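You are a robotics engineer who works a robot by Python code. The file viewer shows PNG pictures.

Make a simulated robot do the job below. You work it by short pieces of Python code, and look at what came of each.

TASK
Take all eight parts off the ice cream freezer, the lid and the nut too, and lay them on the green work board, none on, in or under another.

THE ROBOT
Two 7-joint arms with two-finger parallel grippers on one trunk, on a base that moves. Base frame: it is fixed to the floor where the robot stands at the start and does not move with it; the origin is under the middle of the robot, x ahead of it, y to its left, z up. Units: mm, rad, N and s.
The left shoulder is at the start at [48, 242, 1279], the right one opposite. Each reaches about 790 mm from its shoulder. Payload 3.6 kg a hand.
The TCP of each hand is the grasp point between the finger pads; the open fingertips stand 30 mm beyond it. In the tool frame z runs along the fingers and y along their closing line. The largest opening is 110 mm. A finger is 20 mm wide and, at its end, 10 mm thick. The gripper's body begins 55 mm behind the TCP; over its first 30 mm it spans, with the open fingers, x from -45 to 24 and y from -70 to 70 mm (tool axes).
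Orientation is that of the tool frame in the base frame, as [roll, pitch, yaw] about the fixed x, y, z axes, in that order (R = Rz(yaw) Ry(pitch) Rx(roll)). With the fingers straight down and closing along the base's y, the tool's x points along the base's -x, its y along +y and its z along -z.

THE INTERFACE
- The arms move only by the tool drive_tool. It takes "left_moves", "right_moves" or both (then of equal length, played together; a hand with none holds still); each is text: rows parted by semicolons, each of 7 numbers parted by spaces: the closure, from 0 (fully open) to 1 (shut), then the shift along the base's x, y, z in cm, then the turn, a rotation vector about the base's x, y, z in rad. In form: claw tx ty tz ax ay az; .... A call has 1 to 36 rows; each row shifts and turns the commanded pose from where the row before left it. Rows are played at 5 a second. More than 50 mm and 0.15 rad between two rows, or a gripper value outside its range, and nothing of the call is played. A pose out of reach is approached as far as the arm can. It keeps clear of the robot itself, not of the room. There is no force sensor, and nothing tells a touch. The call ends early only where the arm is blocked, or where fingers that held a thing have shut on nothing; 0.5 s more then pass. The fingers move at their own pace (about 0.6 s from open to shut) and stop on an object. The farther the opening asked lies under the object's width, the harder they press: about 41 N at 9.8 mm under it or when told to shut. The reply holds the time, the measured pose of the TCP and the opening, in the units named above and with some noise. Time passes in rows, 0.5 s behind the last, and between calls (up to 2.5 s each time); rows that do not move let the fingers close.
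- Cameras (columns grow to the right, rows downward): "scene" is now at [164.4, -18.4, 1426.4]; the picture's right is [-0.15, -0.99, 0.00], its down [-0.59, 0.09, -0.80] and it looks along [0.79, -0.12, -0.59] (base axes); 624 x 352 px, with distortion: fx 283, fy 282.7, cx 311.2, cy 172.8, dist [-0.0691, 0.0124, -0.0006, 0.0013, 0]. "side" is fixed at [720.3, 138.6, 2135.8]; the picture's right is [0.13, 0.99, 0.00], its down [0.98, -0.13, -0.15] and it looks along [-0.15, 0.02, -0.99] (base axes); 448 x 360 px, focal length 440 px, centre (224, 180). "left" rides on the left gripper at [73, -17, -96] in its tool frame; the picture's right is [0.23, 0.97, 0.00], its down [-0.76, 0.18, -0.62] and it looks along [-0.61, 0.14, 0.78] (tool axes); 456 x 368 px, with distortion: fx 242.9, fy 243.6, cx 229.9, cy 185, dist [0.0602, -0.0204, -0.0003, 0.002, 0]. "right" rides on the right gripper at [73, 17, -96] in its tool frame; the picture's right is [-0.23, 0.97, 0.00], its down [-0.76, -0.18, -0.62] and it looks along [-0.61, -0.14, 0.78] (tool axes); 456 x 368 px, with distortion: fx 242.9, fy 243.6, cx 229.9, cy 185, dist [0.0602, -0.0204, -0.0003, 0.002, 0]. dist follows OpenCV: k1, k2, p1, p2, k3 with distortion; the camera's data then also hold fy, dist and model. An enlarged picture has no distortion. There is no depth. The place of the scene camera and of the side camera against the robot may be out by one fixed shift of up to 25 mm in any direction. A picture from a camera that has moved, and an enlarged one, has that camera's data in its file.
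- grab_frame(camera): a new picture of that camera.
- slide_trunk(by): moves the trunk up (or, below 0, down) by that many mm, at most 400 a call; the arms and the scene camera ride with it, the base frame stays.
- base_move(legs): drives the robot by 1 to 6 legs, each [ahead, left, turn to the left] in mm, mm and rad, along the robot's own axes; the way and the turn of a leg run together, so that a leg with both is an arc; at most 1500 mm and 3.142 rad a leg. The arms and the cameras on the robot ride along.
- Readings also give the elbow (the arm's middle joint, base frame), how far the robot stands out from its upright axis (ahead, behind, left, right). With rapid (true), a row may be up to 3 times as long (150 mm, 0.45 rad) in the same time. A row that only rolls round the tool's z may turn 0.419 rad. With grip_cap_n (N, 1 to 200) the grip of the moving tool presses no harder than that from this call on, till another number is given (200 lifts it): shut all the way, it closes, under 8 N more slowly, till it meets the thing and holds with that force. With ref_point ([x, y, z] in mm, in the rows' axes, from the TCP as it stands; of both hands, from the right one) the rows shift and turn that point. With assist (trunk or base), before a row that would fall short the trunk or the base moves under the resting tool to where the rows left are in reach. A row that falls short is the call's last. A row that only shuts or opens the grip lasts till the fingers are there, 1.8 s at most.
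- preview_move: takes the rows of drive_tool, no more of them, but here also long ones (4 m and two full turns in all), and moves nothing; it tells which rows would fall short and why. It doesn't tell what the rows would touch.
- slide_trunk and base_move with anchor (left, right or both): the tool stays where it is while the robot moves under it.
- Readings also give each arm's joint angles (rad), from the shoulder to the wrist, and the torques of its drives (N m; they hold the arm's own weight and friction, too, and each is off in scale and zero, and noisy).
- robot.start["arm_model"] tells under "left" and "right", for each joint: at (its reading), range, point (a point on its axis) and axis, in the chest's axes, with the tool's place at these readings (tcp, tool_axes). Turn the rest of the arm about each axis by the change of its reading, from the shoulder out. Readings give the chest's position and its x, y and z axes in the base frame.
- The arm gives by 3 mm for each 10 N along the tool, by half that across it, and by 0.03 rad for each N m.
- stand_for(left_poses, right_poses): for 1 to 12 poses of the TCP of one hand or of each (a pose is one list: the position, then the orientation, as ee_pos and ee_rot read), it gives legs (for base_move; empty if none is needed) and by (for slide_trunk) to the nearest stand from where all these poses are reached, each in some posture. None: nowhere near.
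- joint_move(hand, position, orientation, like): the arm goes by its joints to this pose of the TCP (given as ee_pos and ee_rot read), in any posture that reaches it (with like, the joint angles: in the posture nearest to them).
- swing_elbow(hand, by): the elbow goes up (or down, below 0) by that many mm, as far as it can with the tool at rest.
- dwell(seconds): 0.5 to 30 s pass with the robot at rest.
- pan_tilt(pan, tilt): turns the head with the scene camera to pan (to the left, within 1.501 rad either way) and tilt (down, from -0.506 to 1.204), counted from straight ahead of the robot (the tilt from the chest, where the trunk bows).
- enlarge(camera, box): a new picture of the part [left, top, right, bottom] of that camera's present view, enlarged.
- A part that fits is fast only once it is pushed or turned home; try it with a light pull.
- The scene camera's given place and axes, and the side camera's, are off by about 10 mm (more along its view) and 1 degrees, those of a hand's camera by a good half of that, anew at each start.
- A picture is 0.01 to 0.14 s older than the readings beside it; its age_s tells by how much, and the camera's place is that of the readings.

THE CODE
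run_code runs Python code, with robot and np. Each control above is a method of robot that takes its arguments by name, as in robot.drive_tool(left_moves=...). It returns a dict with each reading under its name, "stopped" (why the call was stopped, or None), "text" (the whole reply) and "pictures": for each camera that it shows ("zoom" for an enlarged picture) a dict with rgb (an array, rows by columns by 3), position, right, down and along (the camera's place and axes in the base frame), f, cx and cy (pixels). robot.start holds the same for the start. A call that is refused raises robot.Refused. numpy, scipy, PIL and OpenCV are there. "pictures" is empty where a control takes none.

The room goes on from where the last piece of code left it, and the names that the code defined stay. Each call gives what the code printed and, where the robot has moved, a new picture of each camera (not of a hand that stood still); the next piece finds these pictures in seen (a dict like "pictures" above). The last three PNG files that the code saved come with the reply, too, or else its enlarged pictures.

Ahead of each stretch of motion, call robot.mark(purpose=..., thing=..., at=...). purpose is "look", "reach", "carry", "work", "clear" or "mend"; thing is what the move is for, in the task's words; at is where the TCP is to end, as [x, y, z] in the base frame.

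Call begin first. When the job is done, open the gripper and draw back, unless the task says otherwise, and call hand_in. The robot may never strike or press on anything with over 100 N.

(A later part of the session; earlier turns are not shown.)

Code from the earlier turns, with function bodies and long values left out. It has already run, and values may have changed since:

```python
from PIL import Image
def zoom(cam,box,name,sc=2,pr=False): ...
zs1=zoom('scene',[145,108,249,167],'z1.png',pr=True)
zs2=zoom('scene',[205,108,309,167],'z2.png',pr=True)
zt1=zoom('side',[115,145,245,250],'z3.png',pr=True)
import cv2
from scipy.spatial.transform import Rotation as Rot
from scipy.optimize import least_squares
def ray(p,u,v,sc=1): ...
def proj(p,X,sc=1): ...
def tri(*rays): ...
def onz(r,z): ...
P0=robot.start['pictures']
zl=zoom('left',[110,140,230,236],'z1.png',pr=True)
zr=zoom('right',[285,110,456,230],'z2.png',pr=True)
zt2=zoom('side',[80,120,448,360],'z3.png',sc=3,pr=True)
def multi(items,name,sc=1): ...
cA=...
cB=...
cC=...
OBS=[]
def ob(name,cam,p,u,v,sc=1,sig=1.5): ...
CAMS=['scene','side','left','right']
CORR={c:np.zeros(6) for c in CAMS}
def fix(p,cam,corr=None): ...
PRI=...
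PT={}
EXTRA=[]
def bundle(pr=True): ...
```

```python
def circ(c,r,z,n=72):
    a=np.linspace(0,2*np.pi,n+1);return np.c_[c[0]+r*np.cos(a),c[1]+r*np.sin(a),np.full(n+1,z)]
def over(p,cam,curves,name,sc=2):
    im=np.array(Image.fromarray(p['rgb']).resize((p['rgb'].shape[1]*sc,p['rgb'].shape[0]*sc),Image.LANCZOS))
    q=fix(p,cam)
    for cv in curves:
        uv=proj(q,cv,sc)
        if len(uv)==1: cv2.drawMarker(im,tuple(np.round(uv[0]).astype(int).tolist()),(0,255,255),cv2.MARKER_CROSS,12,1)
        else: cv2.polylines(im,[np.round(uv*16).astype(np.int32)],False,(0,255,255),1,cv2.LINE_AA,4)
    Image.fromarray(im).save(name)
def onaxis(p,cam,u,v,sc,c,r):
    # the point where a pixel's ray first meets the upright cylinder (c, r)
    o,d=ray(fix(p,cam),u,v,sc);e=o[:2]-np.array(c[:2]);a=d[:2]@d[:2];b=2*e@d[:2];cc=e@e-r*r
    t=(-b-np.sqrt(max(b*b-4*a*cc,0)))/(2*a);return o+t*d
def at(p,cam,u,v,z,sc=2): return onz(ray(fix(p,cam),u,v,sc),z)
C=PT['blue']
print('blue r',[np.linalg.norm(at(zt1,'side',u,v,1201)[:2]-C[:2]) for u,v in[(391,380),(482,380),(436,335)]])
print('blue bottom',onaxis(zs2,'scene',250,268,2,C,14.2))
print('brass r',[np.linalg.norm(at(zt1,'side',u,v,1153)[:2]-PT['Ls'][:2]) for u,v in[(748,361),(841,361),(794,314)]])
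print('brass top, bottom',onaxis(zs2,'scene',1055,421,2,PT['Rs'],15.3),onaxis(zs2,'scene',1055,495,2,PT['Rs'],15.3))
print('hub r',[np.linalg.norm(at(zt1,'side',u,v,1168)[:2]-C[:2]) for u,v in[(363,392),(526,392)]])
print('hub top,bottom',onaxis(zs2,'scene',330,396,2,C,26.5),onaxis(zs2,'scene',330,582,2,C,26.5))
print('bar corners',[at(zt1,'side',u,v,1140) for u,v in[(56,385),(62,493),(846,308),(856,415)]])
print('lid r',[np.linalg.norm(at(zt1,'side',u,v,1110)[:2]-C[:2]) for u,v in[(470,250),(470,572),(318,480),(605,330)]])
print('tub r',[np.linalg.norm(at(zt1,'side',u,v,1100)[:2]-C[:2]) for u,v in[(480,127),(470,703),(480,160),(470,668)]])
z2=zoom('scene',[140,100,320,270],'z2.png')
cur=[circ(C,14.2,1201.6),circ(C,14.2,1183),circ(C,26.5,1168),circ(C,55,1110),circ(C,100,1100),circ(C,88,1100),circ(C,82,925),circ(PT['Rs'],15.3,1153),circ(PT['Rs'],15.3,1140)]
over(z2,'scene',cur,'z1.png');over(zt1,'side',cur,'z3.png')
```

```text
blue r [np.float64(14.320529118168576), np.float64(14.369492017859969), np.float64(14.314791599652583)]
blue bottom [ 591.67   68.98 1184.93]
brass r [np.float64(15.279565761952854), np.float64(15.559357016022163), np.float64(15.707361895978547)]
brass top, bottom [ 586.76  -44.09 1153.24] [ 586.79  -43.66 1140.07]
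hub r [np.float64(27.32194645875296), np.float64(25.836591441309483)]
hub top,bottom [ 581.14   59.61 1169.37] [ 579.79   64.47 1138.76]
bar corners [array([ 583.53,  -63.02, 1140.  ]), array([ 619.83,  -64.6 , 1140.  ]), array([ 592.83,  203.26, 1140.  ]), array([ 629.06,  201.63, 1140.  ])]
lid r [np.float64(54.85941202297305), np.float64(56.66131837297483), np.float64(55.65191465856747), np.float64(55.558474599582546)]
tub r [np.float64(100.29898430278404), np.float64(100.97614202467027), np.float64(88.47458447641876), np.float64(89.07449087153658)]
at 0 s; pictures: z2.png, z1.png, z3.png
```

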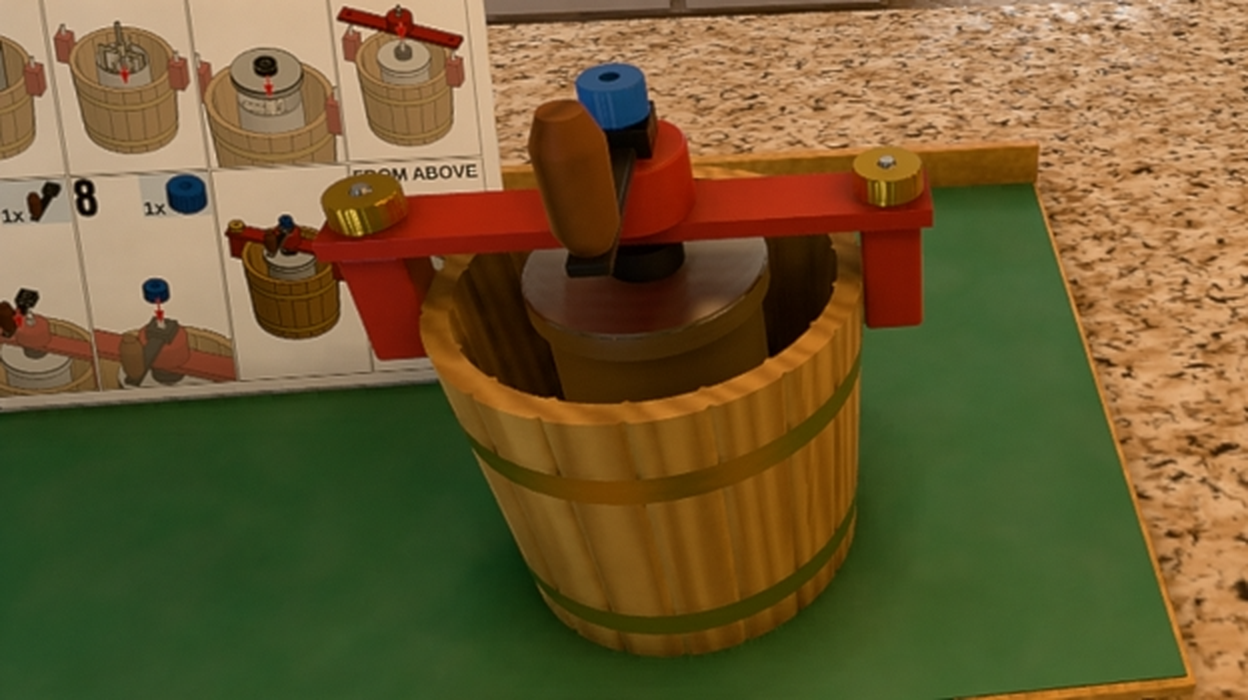

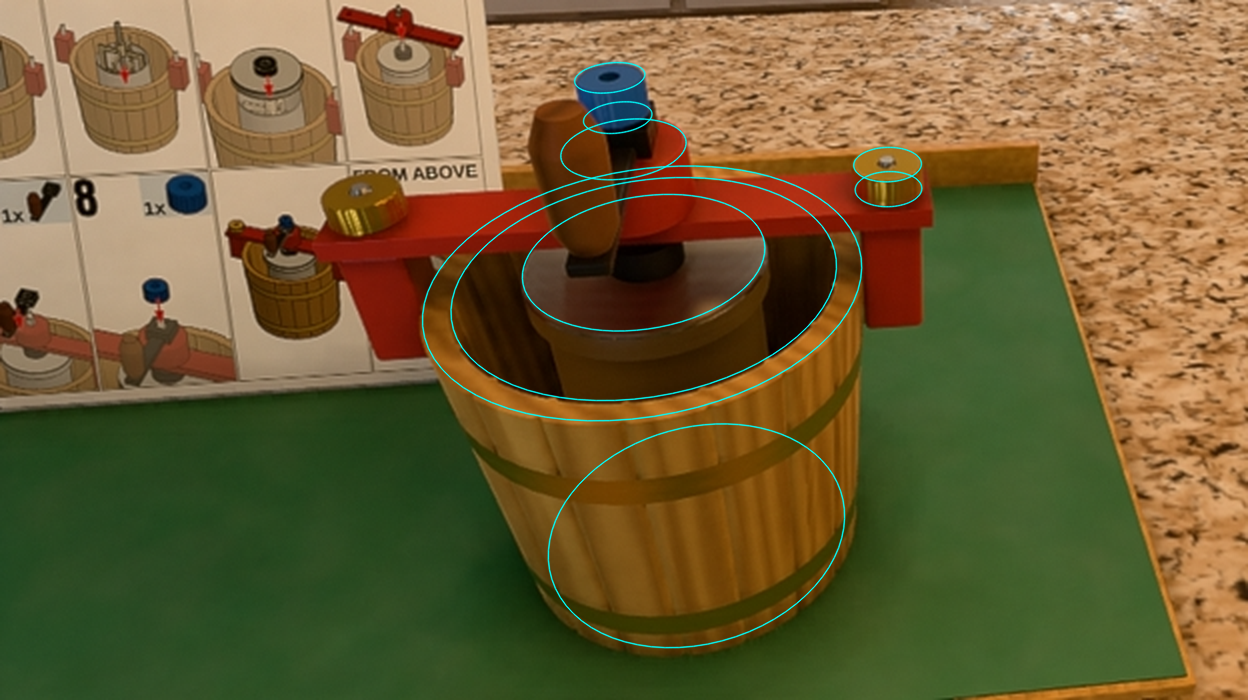

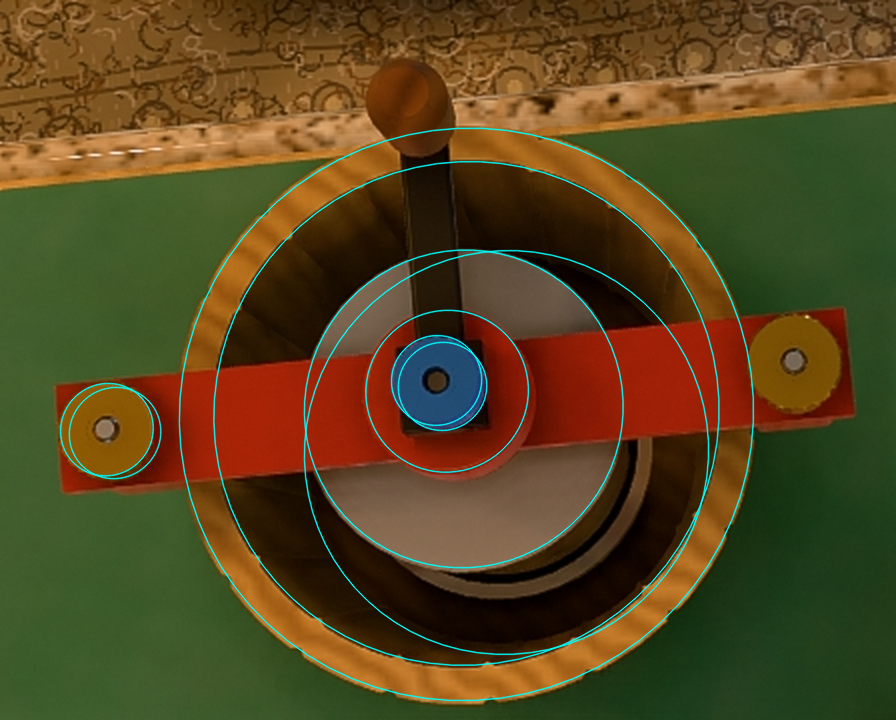

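```python
zg=zoom('side',[130,0,290,128],'z1.png')
print('base front',[at(zt2,'side',344,278,z,3) for z in (80,150,250)])
print('counter edge',at(zt2,'side',700,313,915,3),at(zt2,'side',60,378,915,3))
print('card BR',at(zt2,'side',574,696,930,3))
AM=robot.start['arm_model']
def fk(h,q,st):
    m=AM[h];R=np.eye(3);t=np.zeros(3);pts=[]
    for i in range(7):
        p=np.array(m['point'][i]);a=np.array(m['axis'][i]);a=a/np.linalg.norm(a)
        pts.append(R@p+t)
        Ri=Rot.from_rotvec(a*(q[i]-m['at'][i])).as_matrix()
        t=R@(p-Ri@p)+t;R=R@Ri
    Rc=np.array(st['chest axes']).T;c=np.array(st['chest position'])
    return Rc@(R@np.array(m['tcp'])+t)+c,Rc@R@np.array(m['tool_axes']).T,[Rc@p+c for p in pts]
S=robot.start
for h in('left','right'): print(fk(h,S[h+'_joint angles'],S)[:2])
pi=np.pi
r=robot.stand_for(left_poses=[[606,69,1217,pi,0,pi],[606,69,1320,pi,0,pi],[710,350,965,pi,0,pi],[660,500,960,pi,0,pi]],right_poses=[[606,69,1217,pi,0,pi],[720,-95,970,pi,0,pi],[520,-130,960,pi,0,pi]])
print(r['text'])
```

```text
base front [array([183.26, -17.7 ,  80.  ]), array([201.29, -11.89, 150.  ]), array([227.04,  -3.59, 250.  ])]
counter edge [463.22 325.1  915.  ] [ 448.4  -177.01  915.  ]
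card BR [743.24 186.26 930.  ]
(array([ 370.62,  179.45, 1408.11]), array([[-1., -0., -0.],
       [-0.,  1., -0.],
       [ 0., -0., -1.]]))
(array([ 384.2, -148.2, 1401.9]), array([[-1.,  0., -0.],
       [ 0.,  1.,  0.],
       [ 0.,  0., -1.]]))
legs: [[150.0, 75.0, 0.0]]
by: 0.0
at 0 s; pictures: scene, side, z1.png
```

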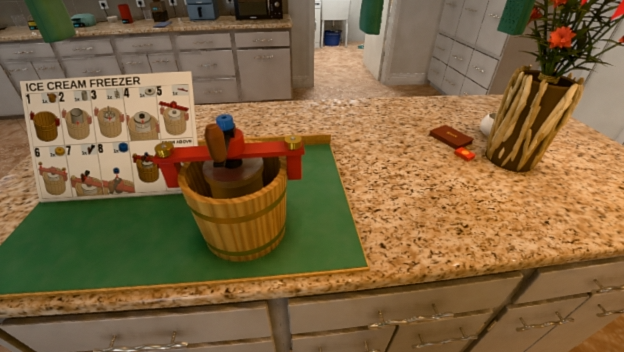

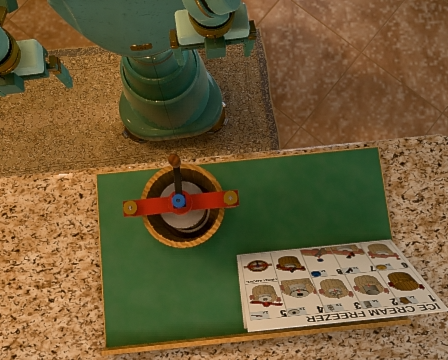

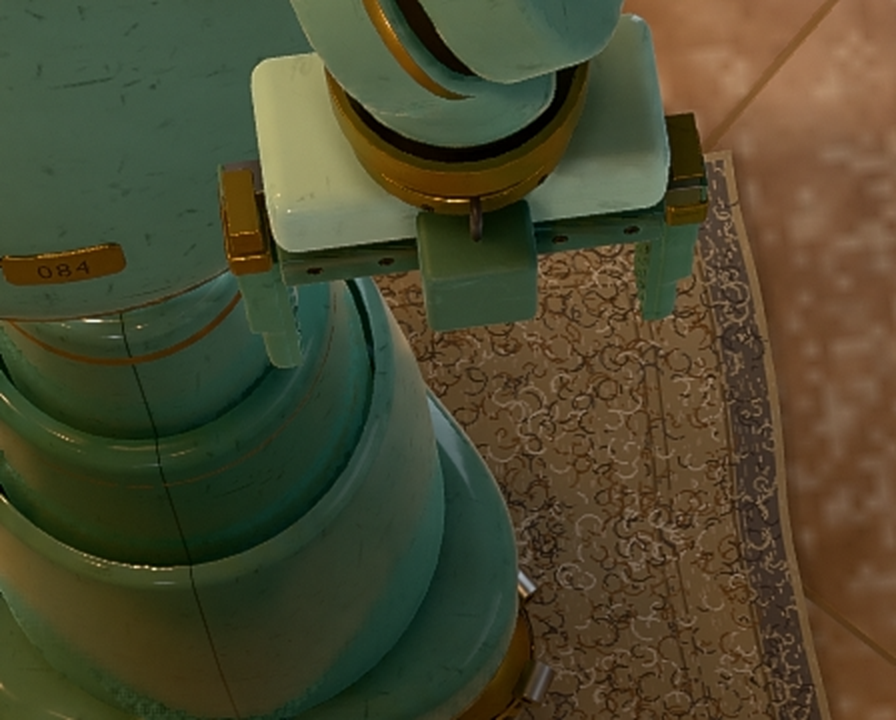

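```python
robot.mark(purpose='reach',thing='blue nut on the crank',at=[606,69,1217])
S=robot.base_move(legs=[[160,80,0]])
print(S['text'])
S=robot.pan_tilt(pan=0.2,tilt=0.85)
print(S['text'])
```

```text
clock: 2.3
left_ee_pos: [531.1, 262.9, 1408.1]
left_ee_rot: [-3.138, -0.002, -3.136]
left_finger_gap: 110.0
left_joint angles: [2.618, 0.613, -1.841, 1.607, -1.651, 2.356, -3.012]
left_joint torques: [7.76, -4.08, 4.9, -3.24, -0.13, -0.05, 0.08]
left_elbow: [365.7, 477.3, 1500.5]
right_ee_pos: [545.3, -64.8, 1401.4]
right_ee_rot: [3.14, -0.004, -3.141]
right_finger_gap: 109.9
right_joint angles: [2.494, 0.531, -1.71, 1.552, -1.737, 2.388, -2.96]
right_joint torques: [11.34, -0.24, 4.39, -3.6, 0.02, -0.02, -0.04]
right_elbow: [396.8, -294.8, 1488.9]
trunk travel left (down, up): [-393.0, 370.0]
robot x, y, heading: [159.7, 79.2, 0.004]
stands out: [440.0, 321.0, 472.0, 443.0]
chest position: [188.3, 80.2, 1279.5]
chest axes: [[0.9969, 0.0015, -0.0783], [-0.0016, 1.0, -0.0009], [0.0783, 0.001, 0.9969]]
head pan, tilt: [-0.155, 0.637]
clock: 3.5
left_ee_pos: [527.9, 261.2, 1408.7]
left_ee_rot: [-3.139, 0.0, -3.136]
left_finger_gap: 110.0
left_joint angles: [2.618, 0.613, -1.84, 1.607, -1.651, 2.354, -3.012]
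left_joint torques: [7.56, -4.12, 4.76, -3.29, -0.15, -0.08, 0.07]
left_elbow: [365.7, 477.3, 1500.5]
right_ee_pos: [543.9, -67.2, 1401.4]
right_ee_rot: [3.14, -0.002, -3.141]
right_finger_gap: 109.9
right_joint angles: [2.494, 0.531, -1.71, 1.552, -1.737, 2.388, -2.96]
right_joint torques: [11.07, -0.25, 4.49, -3.75, 0.04, -0.04, 0.0]
right_elbow: [397.8, -295.1, 1489.2]
trunk travel left (down, up): [-393.0, 370.0]
robot x, y, heading: [159.4, 79.1, 0.004]
stands out: [438.0, 321.0, 471.0, 444.0]
chest position: [186.0, 79.5, 1280.1]
chest axes: [[0.997, 0.0016, -0.0773], [-0.0016, 1.0, 0.0], [0.0773, 0.0001, 0.997]]
head pan, tilt: [0.202, 0.852]
at 4 s; pictures: scene, right, left, side
```

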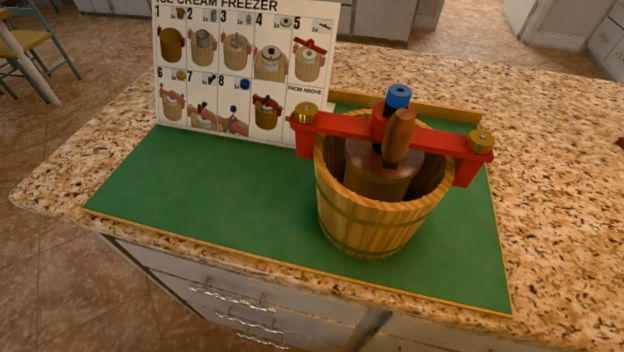

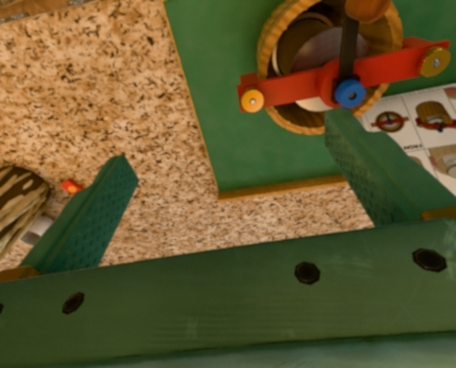

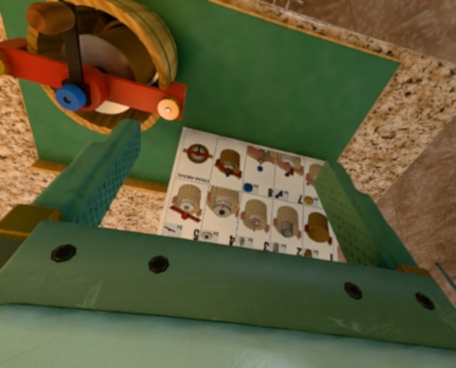

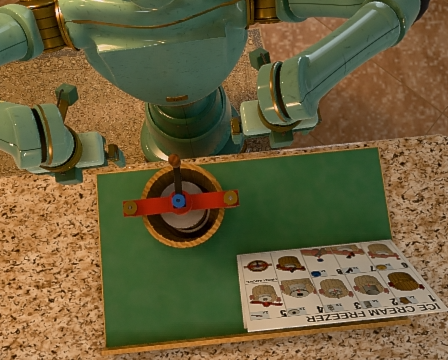

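```python
def boxat(cam,X,w=None):
    p=robot.grab_frame(camera=cam)['pictures'][cam]
    H,W=p['rgb'].shape[:2]
    u,v=proj(fix(p,cam),X)[0]
    w=w or W/6;h=w*H/W
    l=min(max(u-w/2,0),W-w);t=min(max(v-h/2,0),H-h)
    return (cam,[int(l),int(t),int(l+w),int(t+h)])
def look(items,name):
    ps=multi([boxat(c,PT[n] if isinstance(n,str) else n,*w) for c,n,*w in items],name)
    for i,(p,(c,n,*w)) in enumerate(zip(ps,items)):
        print(name,c,n,proj(fix(p,c),PT[n] if isinstance(n,str) else n)[0]+[640*(i%2),380*(i//2)])
    return ps
def obm(ps,items,uvs,sig=2):
    for i,(p,(c,n,*w),uv) in enumerate(zip(ps,items,uvs)):
        if uv: ob(n,c,p,uv[0]-640*(i%2),uv[1]-380*(i//2),1,sig)
iA=[('scene','blue'),('scene','Ls'),('scene','Rs'),('scene','NR')];pA=look(iA,'z1.png')
iB=[('left','blue'),('left','Ls'),('left','NL'),('scene','NL')];pB=look(iB,'z2.png')
iC=[('right','blue'),('right','Ls'),('right','Rs'),('right','FR')];pC=look(iC,'z3.png')
```

```text
z1.png scene blue [309.93 179.45]
z1.png scene Ls [953.03 178.92]
z1.png scene Rs [306.97 561.7 ]
z1.png scene NR [949.21 552.57]
z2.png left blue [231.55 188.47]
z2.png left Ls [870.53 187.64]
z2.png left NL [232.1  567.03]
z2.png scene NL [964.77 554.7 ]
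z3.png right blue [230.76 190.49]
z3.png right Ls [979.4  190.06]
z3.png right Rs [230.1  567.66]
z3.png right FR [868.56 567.74]
at 4 s; pictures: z1.png, z2.png, z3.png
```

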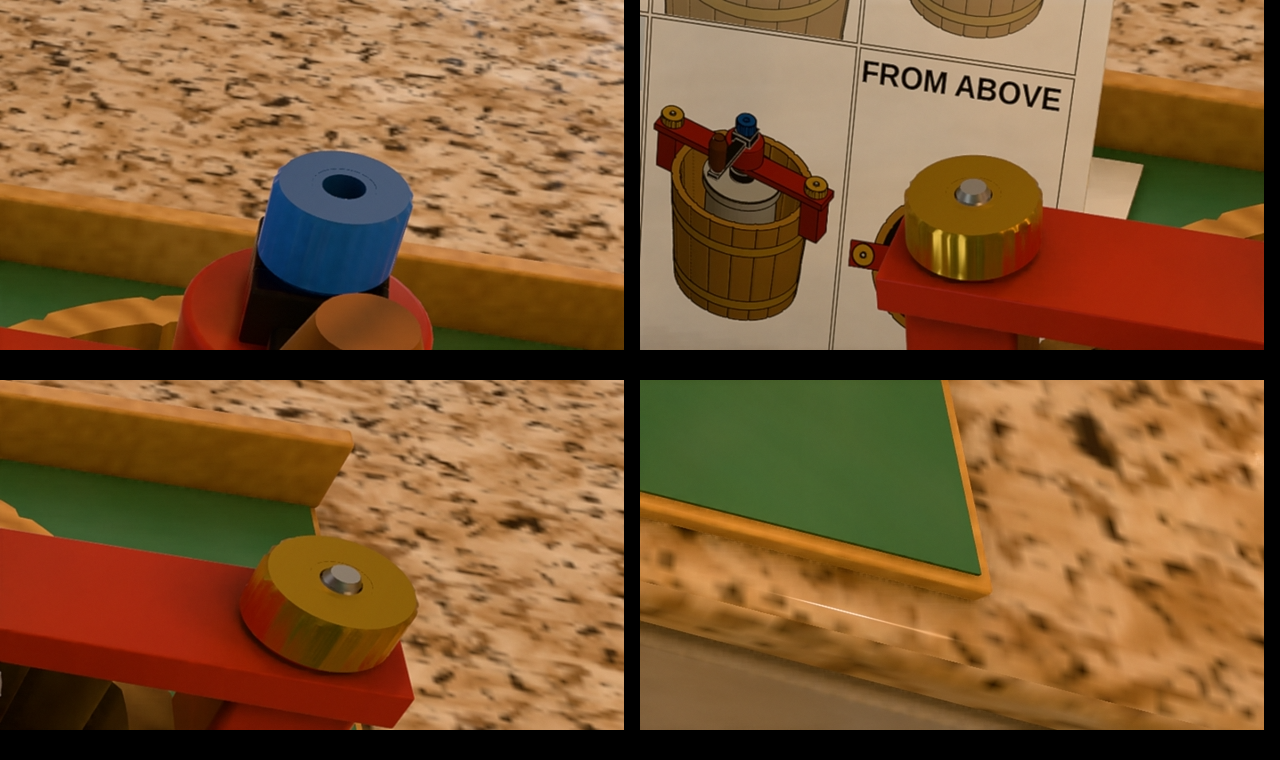

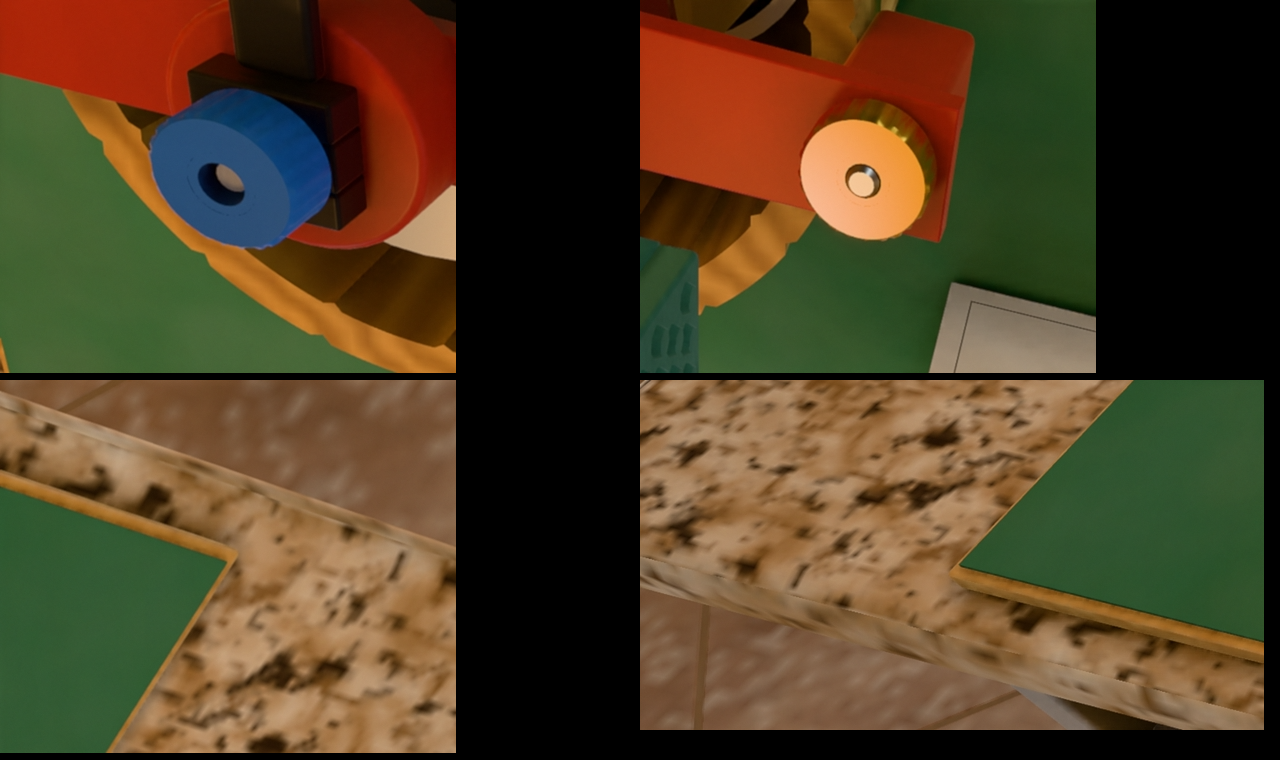

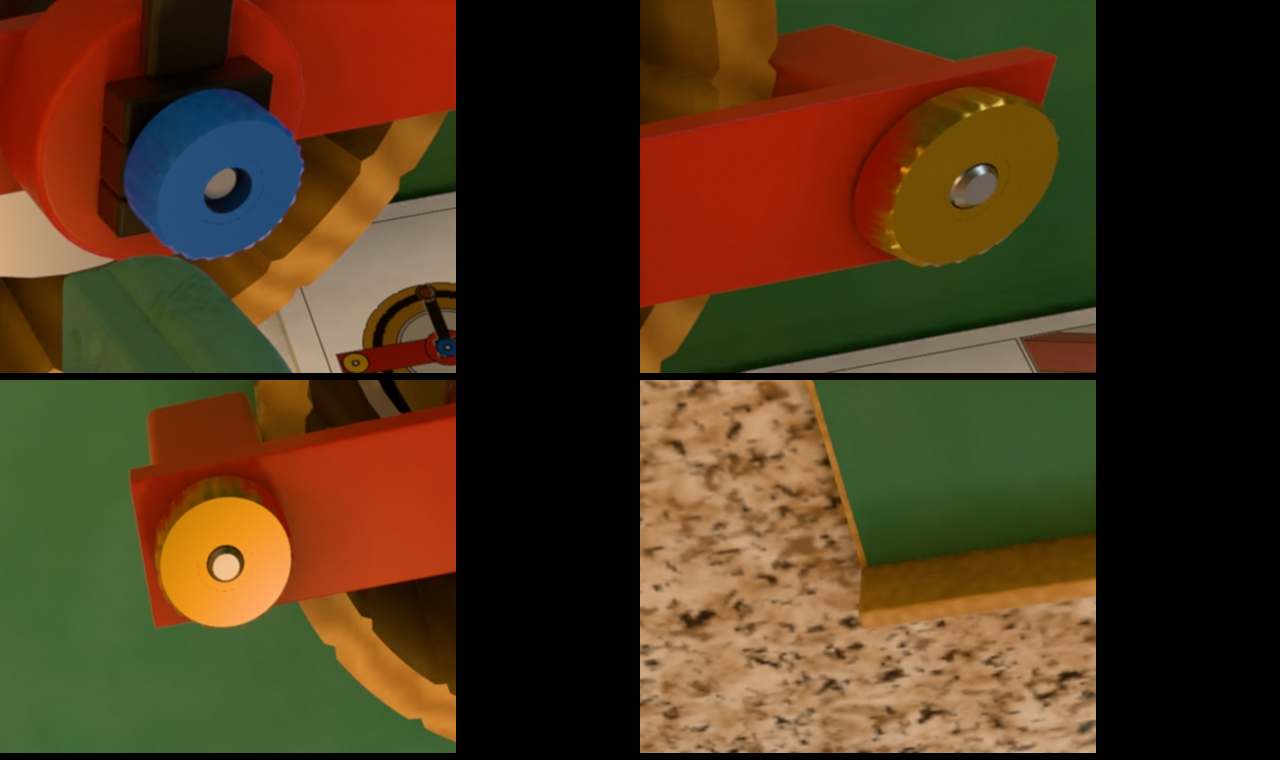

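```python
obm(pA,iA,[(344,186),(973,186),(344,574),(980,573)],3)
obm(pB,iB,[(221,183),(861,185),(227,562),(961,565)],3)
obm(pC,iC,[(228,190),(977,187),(226,567),(867,566)],3)
ob('FR','scene',pA[2],310,508-380,1,3);ob('han','scene',pA[0],367,324,1,4)
WS=np.zeros(3)
def fix(p,cam,corr=None,ws=None):
    c=CORR[cam] if corr is None else corr
    R=np.c_[p['right'],p['down'],p['along']]
    q=dict(p);q['position']=np.array(p['position'])+R@c[:3]+((WS if ws is None else ws) if cam=='scene' else 0)
    R2=R@Rot.from_rotvec(c[3:]).as_matrix()
    q['right'],q['down'],q['along']=R2.T
    return q
PRI['scene']=[6,6,10,.012,.012,.012]
def bundle(pr=True):
    global WS
    names=sorted({o[0] for o in OBS})
    X0=[PT[n] if n in PT else tri(*[ray(fix(o[2],o[1]),o[3],o[4]) for o in OBS if o[0]==n])[0] for n in names]
    def res(x):
        C={c:x[6*i:6*i+6] for i,c in enumerate(CAMS)};P={n:x[27+3*i:30+3*i] for i,n in enumerate(names)};ws=x[24:27]
        r=[]
        for n,cam,p,u,v,s in OBS: r+=list((proj(fix(p,cam,C[cam],ws),P[n])[0]-[u,v])/max(s,2 if cam!='side' else 1))
        for c in CAMS: r+=list(C[c]/PRI[c])
        r+=list(ws/12)
        r+=[(P['Ls'][2]-P['Rs'][2])/.3,(P['NR'][2]-P['FR'][2])/.5,(P['NR'][2]-P['NL'][2])/.5]
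        r+=list(((P['Ls']+P['Rs'])/2-P['blue'])[:2]/.5)
        for e in EXTRA: r+=list(e(C,P))
        return np.array(r)
    s=least_squares(res,np.r_[np.concatenate([CORR[c] for c in CAMS]),WS,np.concatenate(X0)],x_scale='jac')
    cov=np.linalg.inv(s.jac.T@s.jac);sd=np.sqrt(np.diag(cov));WS=s.x[24:27]
    for i,c in enumerate(CAMS):
        CORR[c]=s.x[6*i:6*i+6]
        if pr: print(c,CORR[c][:3],np.degrees(CORR[c][3:]))
    for i,n in enumerate(names):
        PT[n]=s.x[27+3*i:30+3*i]
        if pr: print(n,PT[n],sd[27+3*i:30+3*i])
    print('ws',WS,'cost',s.cost,'big',[(OBS[i][0],OBS[i][1],s.fun[2*i:2*i+2]) for i in range(len(OBS)) if np.abs(s.fun[2*i:2*i+2]).max()>2])
bundle()
```

```text
scene [ 0.43 -1.06  5.45] [-0.83  0.09 -0.42]
side [11.94 -9.05 -5.04] [0.06 0.01 0.2 ]
left [-2.07  0.39 -3.95] [ 0.02 -0.5   0.41]
right [ 1.43 -0.2   3.4 ] [-0.21 -0.13  0.26]
FR [ 933.81 -192.63  931.09] [3.84 3.18 3.67]
Ls [ 608.81  180.23 1158.85] [2.56 2.32 2.97]
NL [500.41 618.13 931.04] [3.05 3.26 3.64]
NR [ 469.6  -174.25  931.05] [2.87 2.83 3.64]
Rs [ 600.25  -45.88 1158.8 ] [2.6  2.43 2.97]
blue [ 604.51   67.27 1204.71] [2.52 2.31 2.89]
cardBL [759.88 603.61 936.77] [4.33 4.35 4.69]
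cardTR [ 893.47  176.47 1197.43] [3.18 2.62 3.24]
han [ 519.63   70.81 1233.81] [2.66 2.3  2.93]
ws [-7.43  9.48 -9.06] cost 8.77443921706441 big []
at 4 s; pictures: none, as the robot has not moved
```

```python
R0=np.diag([-1.,1,-1])
def Rof(s): return Rot.from_rotvec([s[4],s[5],0]).as_matrix()@Rot.from_euler('z',s[3]).as_matrix()@R0
def meas(h,r=None,near=0):
    r=r or S
    R=Rot.from_euler('xyz',r[h+'_ee_rot']).as_matrix();z=R[:,2]
    ax=np.cross([0,0,-1],z);n=np.linalg.norm(ax);t=ax/n*np.arctan2(n,-z[2]) if n>1e-9 else np.zeros(3)
    M=Rot.from_rotvec(-t).as_matrix()@R@R0;psi=np.arctan2(M[1,0],M[0,0]);psi+=2*pi*round((near-psi)/(2*pi))
    return np.r_[r[h+'_ee_pos'],psi,t[:2],r[h+'_finger_gap']]
CMD={h:meas(h) for h in('left','right')}
for h in CMD: CMD[h][6]=110
def W(p,psi,gap,t=(0,0)): return np.r_[p,psi,t[0],t[1],gap].astype(float)
def path(s0,wps,step=38,rstep=.135,rad=40,n=None,ease=2):
    pts=[np.array(s0,float)]+[np.array(w,float) for w in wps]
    def dist(a,b):
        d=b-a;return max(np.linalg.norm(d[:3])/step,np.linalg.norm(d[3:6])/rstep,1e-6)
    den=[pts[0]]
    for i in range(1,len(pts)):
        if i<len(pts)-1:
            rr=rad[i-1] if hasattr(rad,'__len__') else rad
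            a,b,c=pts[i-1],pts[i],pts[i+1]
            fa=min(.5,rr/max(np.linalg.norm((a-b)[:3]),1e-6));fc=min(.5,rr/max(np.linalg.norm((c-b)[:3]),1e-6))
            A=b+(a-b)*fa;Cc=b+(c-b)*fc;st=den[-1]
            den+=[st+(A-st)*t for t in np.linspace(0,1,30)[1:]]
            den+=[(1-t)**2*A+2*t*(1-t)*b+t*t*Cc for t in np.linspace(0,1,20)[1:]]
        else:
            st=den[-1];den+=[st+(pts[i]-st)*t for t in np.linspace(0,1,30)[1:]]
    den=np.array(den);L=np.r_[0,np.cumsum([dist(a,b) for a,b in zip(den[:-1],den[1:])])]
    N=max(n or 0,int(np.ceil(L[-1]+ease)))
    w=np.array([min(1,(i+1)/(ease+1),(N-i)/(ease+1)) for i in range(N)]);u=np.cumsum(w)/w.sum()*L[-1]
    return [np.array([np.interp(x,L,den[:,k]) for k in range(7)]) for x in u]
def rows(s0,seq):
    out=[];a=s0
    for b in seq:
        rv=Rot.from_matrix(Rof(b)@Rof(a).T).as_rotvec();d=(b[:3]-a[:3])/10
        out.append('%.4f %.4f %.4f %.4f %.5f %.5f %.5f'%(min(1,max(0,1-b[6]/110)),*d,*rv));a=b
    return '; '.join(out)
def show(hs=('left','right')):
    for h in hs:
        m=meas(h,near=CMD[h][3])
        print(h,'at',m[:3],'psi %.3f'%m[3],'err',m[:3]-CMD[h][:3],np.round((m[3:6]-CMD[h][3:6])*1000),'gap',m[6],'\n   q',np.array(S[h+'_joint angles']),'tau',np.array(S[h+'_joint torques']),'elbow',S[h+'_elbow'])
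def play(left=None,right=None,quiet=False,**kw):
    global S
    seqs={h:list(s) for h,s in(('left',left),('right',right)) if s is not None}
    N=max(len(s) for s in seqs.values())
    for s in seqs.values(): s+=[s[-1]]*(N-len(s))
    for i in range(0,N,36):
        S=robot.drive_tool(**{h+'_moves':rows(CMD[h],s[i:i+36]) for h,s in seqs.items()},**kw)
        for h,s in seqs.items(): CMD[h]=s[i:i+36][-1].copy()
        if S['stopped']:
            print('STOPPED',S['stopped']);print(S['text']);show(seqs);raise RuntimeError('stopped')
    if not quiet: print('t',S['clock']);show(seqs)
    extra=[l for l in S['text'].split('\n') if not any(l.startswith(k) for k in('clock','left_','right_','trunk travel','robot x','stands out','chest','head pan'))]
    if extra: print(extra)
    return S
def prev(left=None,right=None):
    seqs={h:list(s) for h,s in(('left',left),('right',right)) if s is not None}
    N=max(len(s) for s in seqs.values())
    for s in seqs.values(): s+=[s[-1]]*(N-len(s))
    k=int(np.ceil(N/36))
    r=robot.preview_move(**{h+'_moves':rows(CMD[h],s[::-1][::k][::-1]) for h,s in seqs.items()})
    print(N,'rows, every',k,':',r['text']);return r
C=PT['blue'].copy()
pl=path(CMD['left'],[W([C[0],C[1],1300],0,56),W([C[0],C[1],1252],0,56)])
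r=prev(left=pl);print(r.keys())
r=prev(left=pl+path(pl[-1],[W([C[0],C[1],1221],0,56)])+[W([C[0],C[1],1221],a,56) for a in np.arange(1,17)*.4])
r=prev(right=[W([520,-170,1350],-a,110) for a in np.arange(0,17)*.4])
```

```text
10 rows, every 1 : every row is in reach
dict_keys(['stopped', 'text', 'every row is in reach', 'pictures'])
29 rows, every 1 : left hand would fall short: row 29 (row 29: joint 5, 7 at its end (1 is at the shoulder); short by 1.0 mm and 0.384 rad; another posture of the arm reaches the last pose; with assist the robot looks for a place from which the rows are in reach)
17 rows, every 1 : right hand would fall short: row 17 (row 17: joint 6, 7 at its end (1 is at the shoulder); short by 0.0 mm and 0.105 rad; another posture of the arm reaches the last pose; with assist the robot looks for a place from which the rows are in reach)
at 4 s; pictures: scene, side
```

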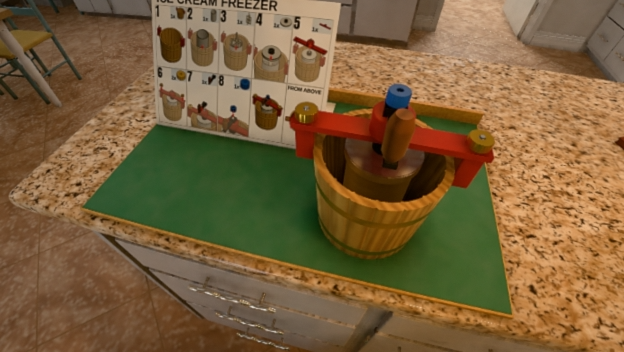

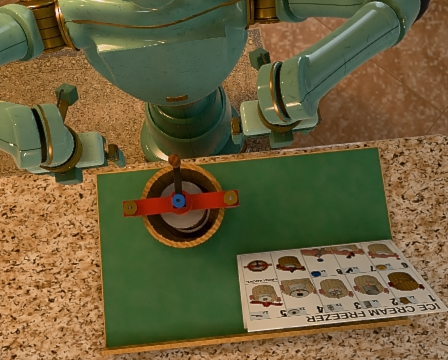

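```python
robot.mark(purpose='reach',thing='blue nut on the crank',at=[C[0],C[1],1221])
pr_=path(CMD['right'],[W([545,-150,1370],0,80)],n=7)
play(left=pl,right=pr_)
iA=[('left','blue',152),('scene',CMD['left'][:3]-[0,0,35],156)];pA=look(iA,'z1.png')
```

```text
t 5.3
left at [ 585.   118.9 1328.1] psi -0.002 err [-19.51  51.63  76.1 ] [-2. -7.  3.] gap 70.0 
   q [ 2.32  0.25 -1.73  1.43 -1.63  2.07 -2.68] tau [ 9.56  0.95  5.66 -2.78 -0.17 -0.13  0.1 ] elbow [450.7, 373.2, 1468.4]
right at [ 542.6 -132.9 1378.1] psi -0.007 err [-2.4 17.1  8.1] [-7.  4. -9.] gap 82.6 
   q [ 2.61  0.71 -1.92  1.69 -1.65  2.25 -3.01] tau [10.19 -2.08  4.44 -3.8  -0.04  0.01 -0.1 ] elbow [361.6, -343.2, 1482.8]
['right hand out of reach, approached as far as the arm can: row 6 (row 6: joint 7 at its end (1 is at the shoulder); short by 11.0 mm and 0.017 rad)', "left joints allow a turn about the tool's z of: [0.175, -5.76]", "right joints allow a turn about the tool's z of: [6.283, 0.0]"]
z1.png left blue [228.32 185.1 ]
z1.png scene [ 604.51   67.27 1217.  ] [944.87 180.38]
at 5 s; pictures: scene, right, left, side, z1.png
```

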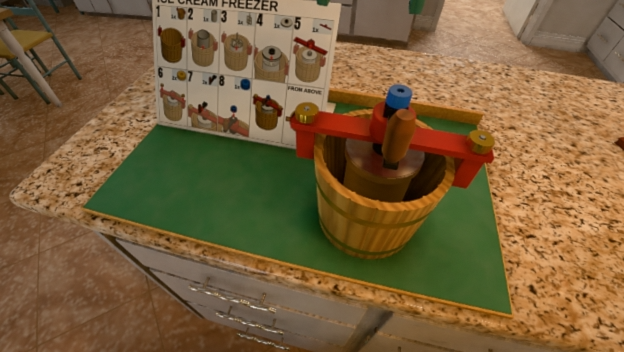

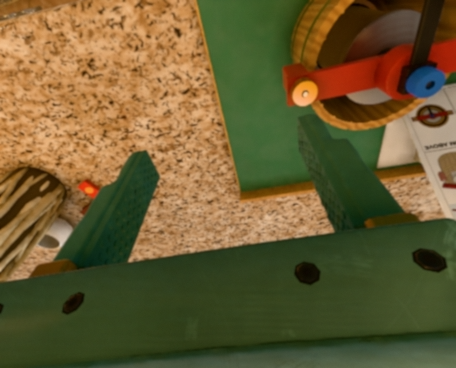

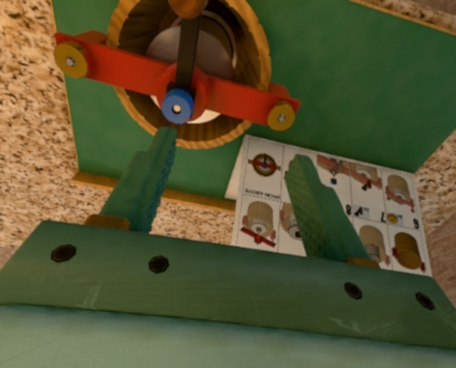

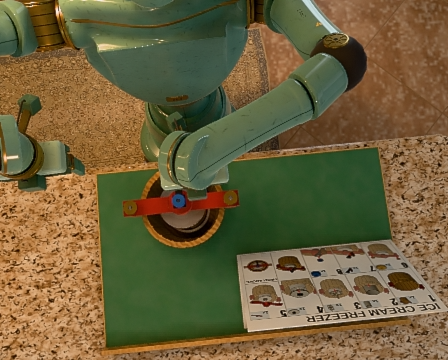

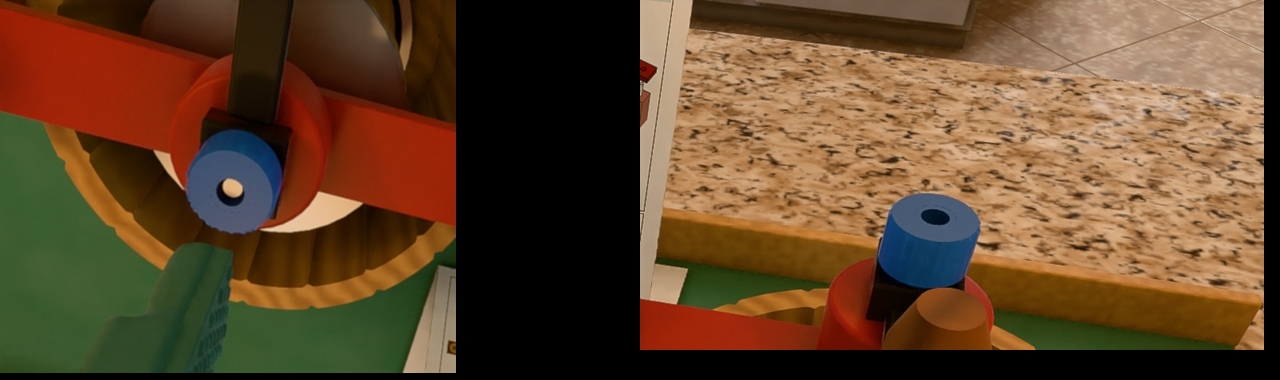

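```python
print(pl[5],pr_[5])
obm(pA,iA,[(230,191),None],2)
CMD['left']=pl[5].copy();CMD['right']=meas('right')
import re
def play(left=None,right=None,quiet=False,check=True,**kw):
    global S
    seqs={h:list(s) for h,s in(('left',left),('right',right)) if s is not None}
    N=max(len(s) for s in seqs.values())
    for s in seqs.values(): s+=[s[-1]]*(N-len(s))
    if check:
        r=prev(**seqs)
        if 'every row is in reach' not in r['text']: raise RuntimeError('preview')
    for i in range(0,N,36):
        S=robot.drive_tool(**{h+'_moves':rows(CMD[h],s[i:i+36]) for h,s in seqs.items()},**kw)
        extra=[l for l in S['text'].split('\n') if not any(l.startswith(k) for k in('clock','left_','right_','trunk travel','robot x','stands out','chest','head pan'))]
        if S['stopped'] or 'out of reach' in S['text']:
            print('STOPPED',S['stopped'],extra)
            m=re.search(r'row (\d+)',S['text'])
            for h,s in seqs.items(): CMD[h]=s[i+int(m.group(1))-1 if m else min(i+35,N-1)].copy()
            show(seqs);raise RuntimeError('stopped')
        for h,s in seqs.items(): CMD[h]=s[i:i+36][-1].copy()
    if not quiet: print('t',S['clock']);show(seqs)
    if extra: print(extra)
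    return S
play(left=path(CMD['left'],[W([C[0],C[1],1290],0,50),W([C[0],C[1],1250],0,50)]))
iA=[('left','blue',152),('scene',CMD['left'][:3]-[0,0,35],156)];pA=look(iA,'z1.png')
```

```text
[ 584.38  118.23 1328.56    0.     -0.     -0.     70.19] [ 544.93 -144.48 1372.09    0.      0.      0.     82.  ]
5 rows, every 1 : every row is in reach
t 6.9
left at [ 606.4   68.3 1249.4] psi 0.001 err [ 1.89  1.03 -0.6 ] [1. 1. 1.] gap 50.8 
   q [ 2.15  0.12 -1.74  1.39 -1.68  1.91 -2.53] tau [11.09  1.87  5.89 -2.38 -0.18 -0.08  0.03] elbow [484.4, 331.8, 1427.6]
["left joints allow a turn about the tool's z of: [0.349, -5.934]"]
z1.png left blue [231.17 187.05]
z1.png scene [ 604.51   67.27 1215.  ] [945.12 182.48]
at 7 s; pictures: scene, left, side, z1.png
```

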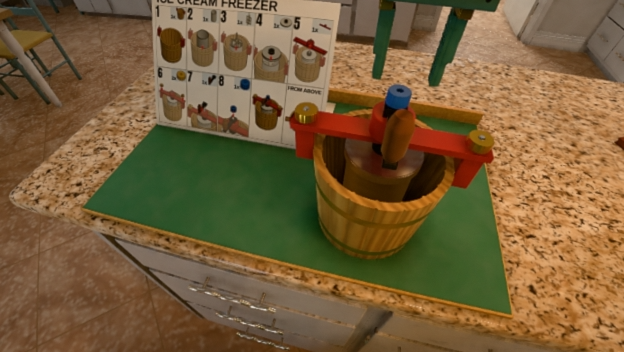

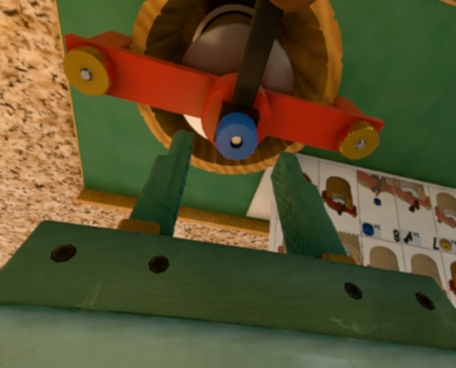

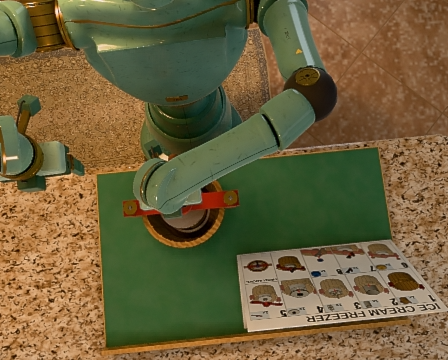

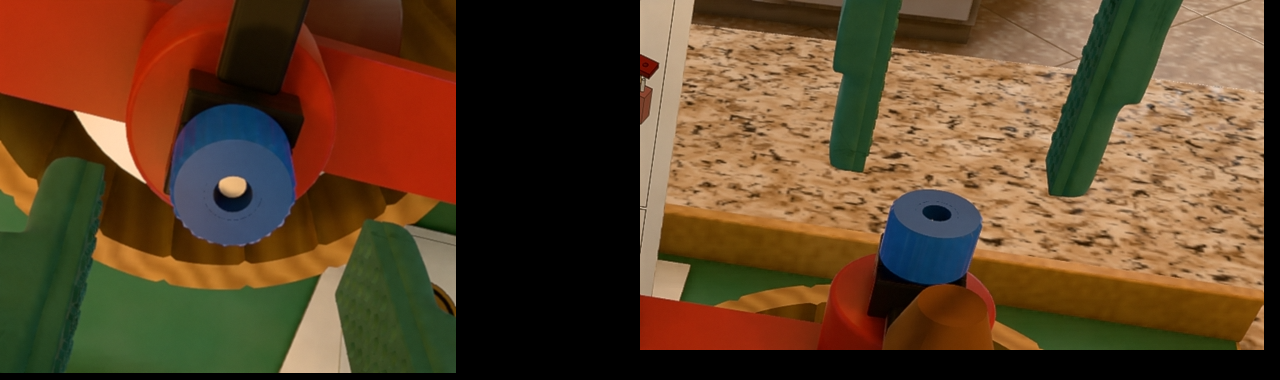

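```python
obm(pA,iA,[(233,193),None],1.5)
def avg(h,n=6):
    rs=[robot.grab_frame(camera='side') for i in range(n)]
    return rs
r=robot.grab_frame(camera='left');print(r.keys(), r['pictures']['left']['position'])
r=robot.grab_frame(camera='left');print(r['pictures']['left']['position'])
def tool(h,X,r=None):
    r=r or S
    return np.array(r[h+'_ee_pos'])+np.array(X,float)@Rot.from_euler('xyz',r[h+'_ee_rot']).as_matrix().T
def fingers(h):
    g=S[h+'_finger_gap']/2
    return [tool(h,[[10,s*g,0],[10,s*g,30],[-10,s*g,30],[-10,s*g,0]]) for s in(1,-1)]
iB=[('left','Ls',152),('left','Rs',152),('right','blue',152),('right','Rs',152)];pB=look(iB,'z3.png')
a=zoom(*boxat('scene',[605,68,1215]),'z1.png');over(a,'scene',fingers('left')+[circ(C,14.2,C[2])],'z1.png')
b=zoom(*boxat('left',[605,68,1210],140),'z2.png');over(b,'left',fingers('left')+[circ(C,14.2,C[2])],'z2.png')
```

```text
dict_keys(['stopped', 'text', 'taken', 'pictures']) [ 531.5   50.  1345.3]
[ 531.5   50.  1345.3]
z3.png left Ls [233.9  187.21]
z3.png left Rs [867.16 185.7 ]
z3.png right blue [377.77 570.06]
z3.png right Rs [872.1  566.37]
at 7 s; pictures: z3.png, z1.png, z2.png
```

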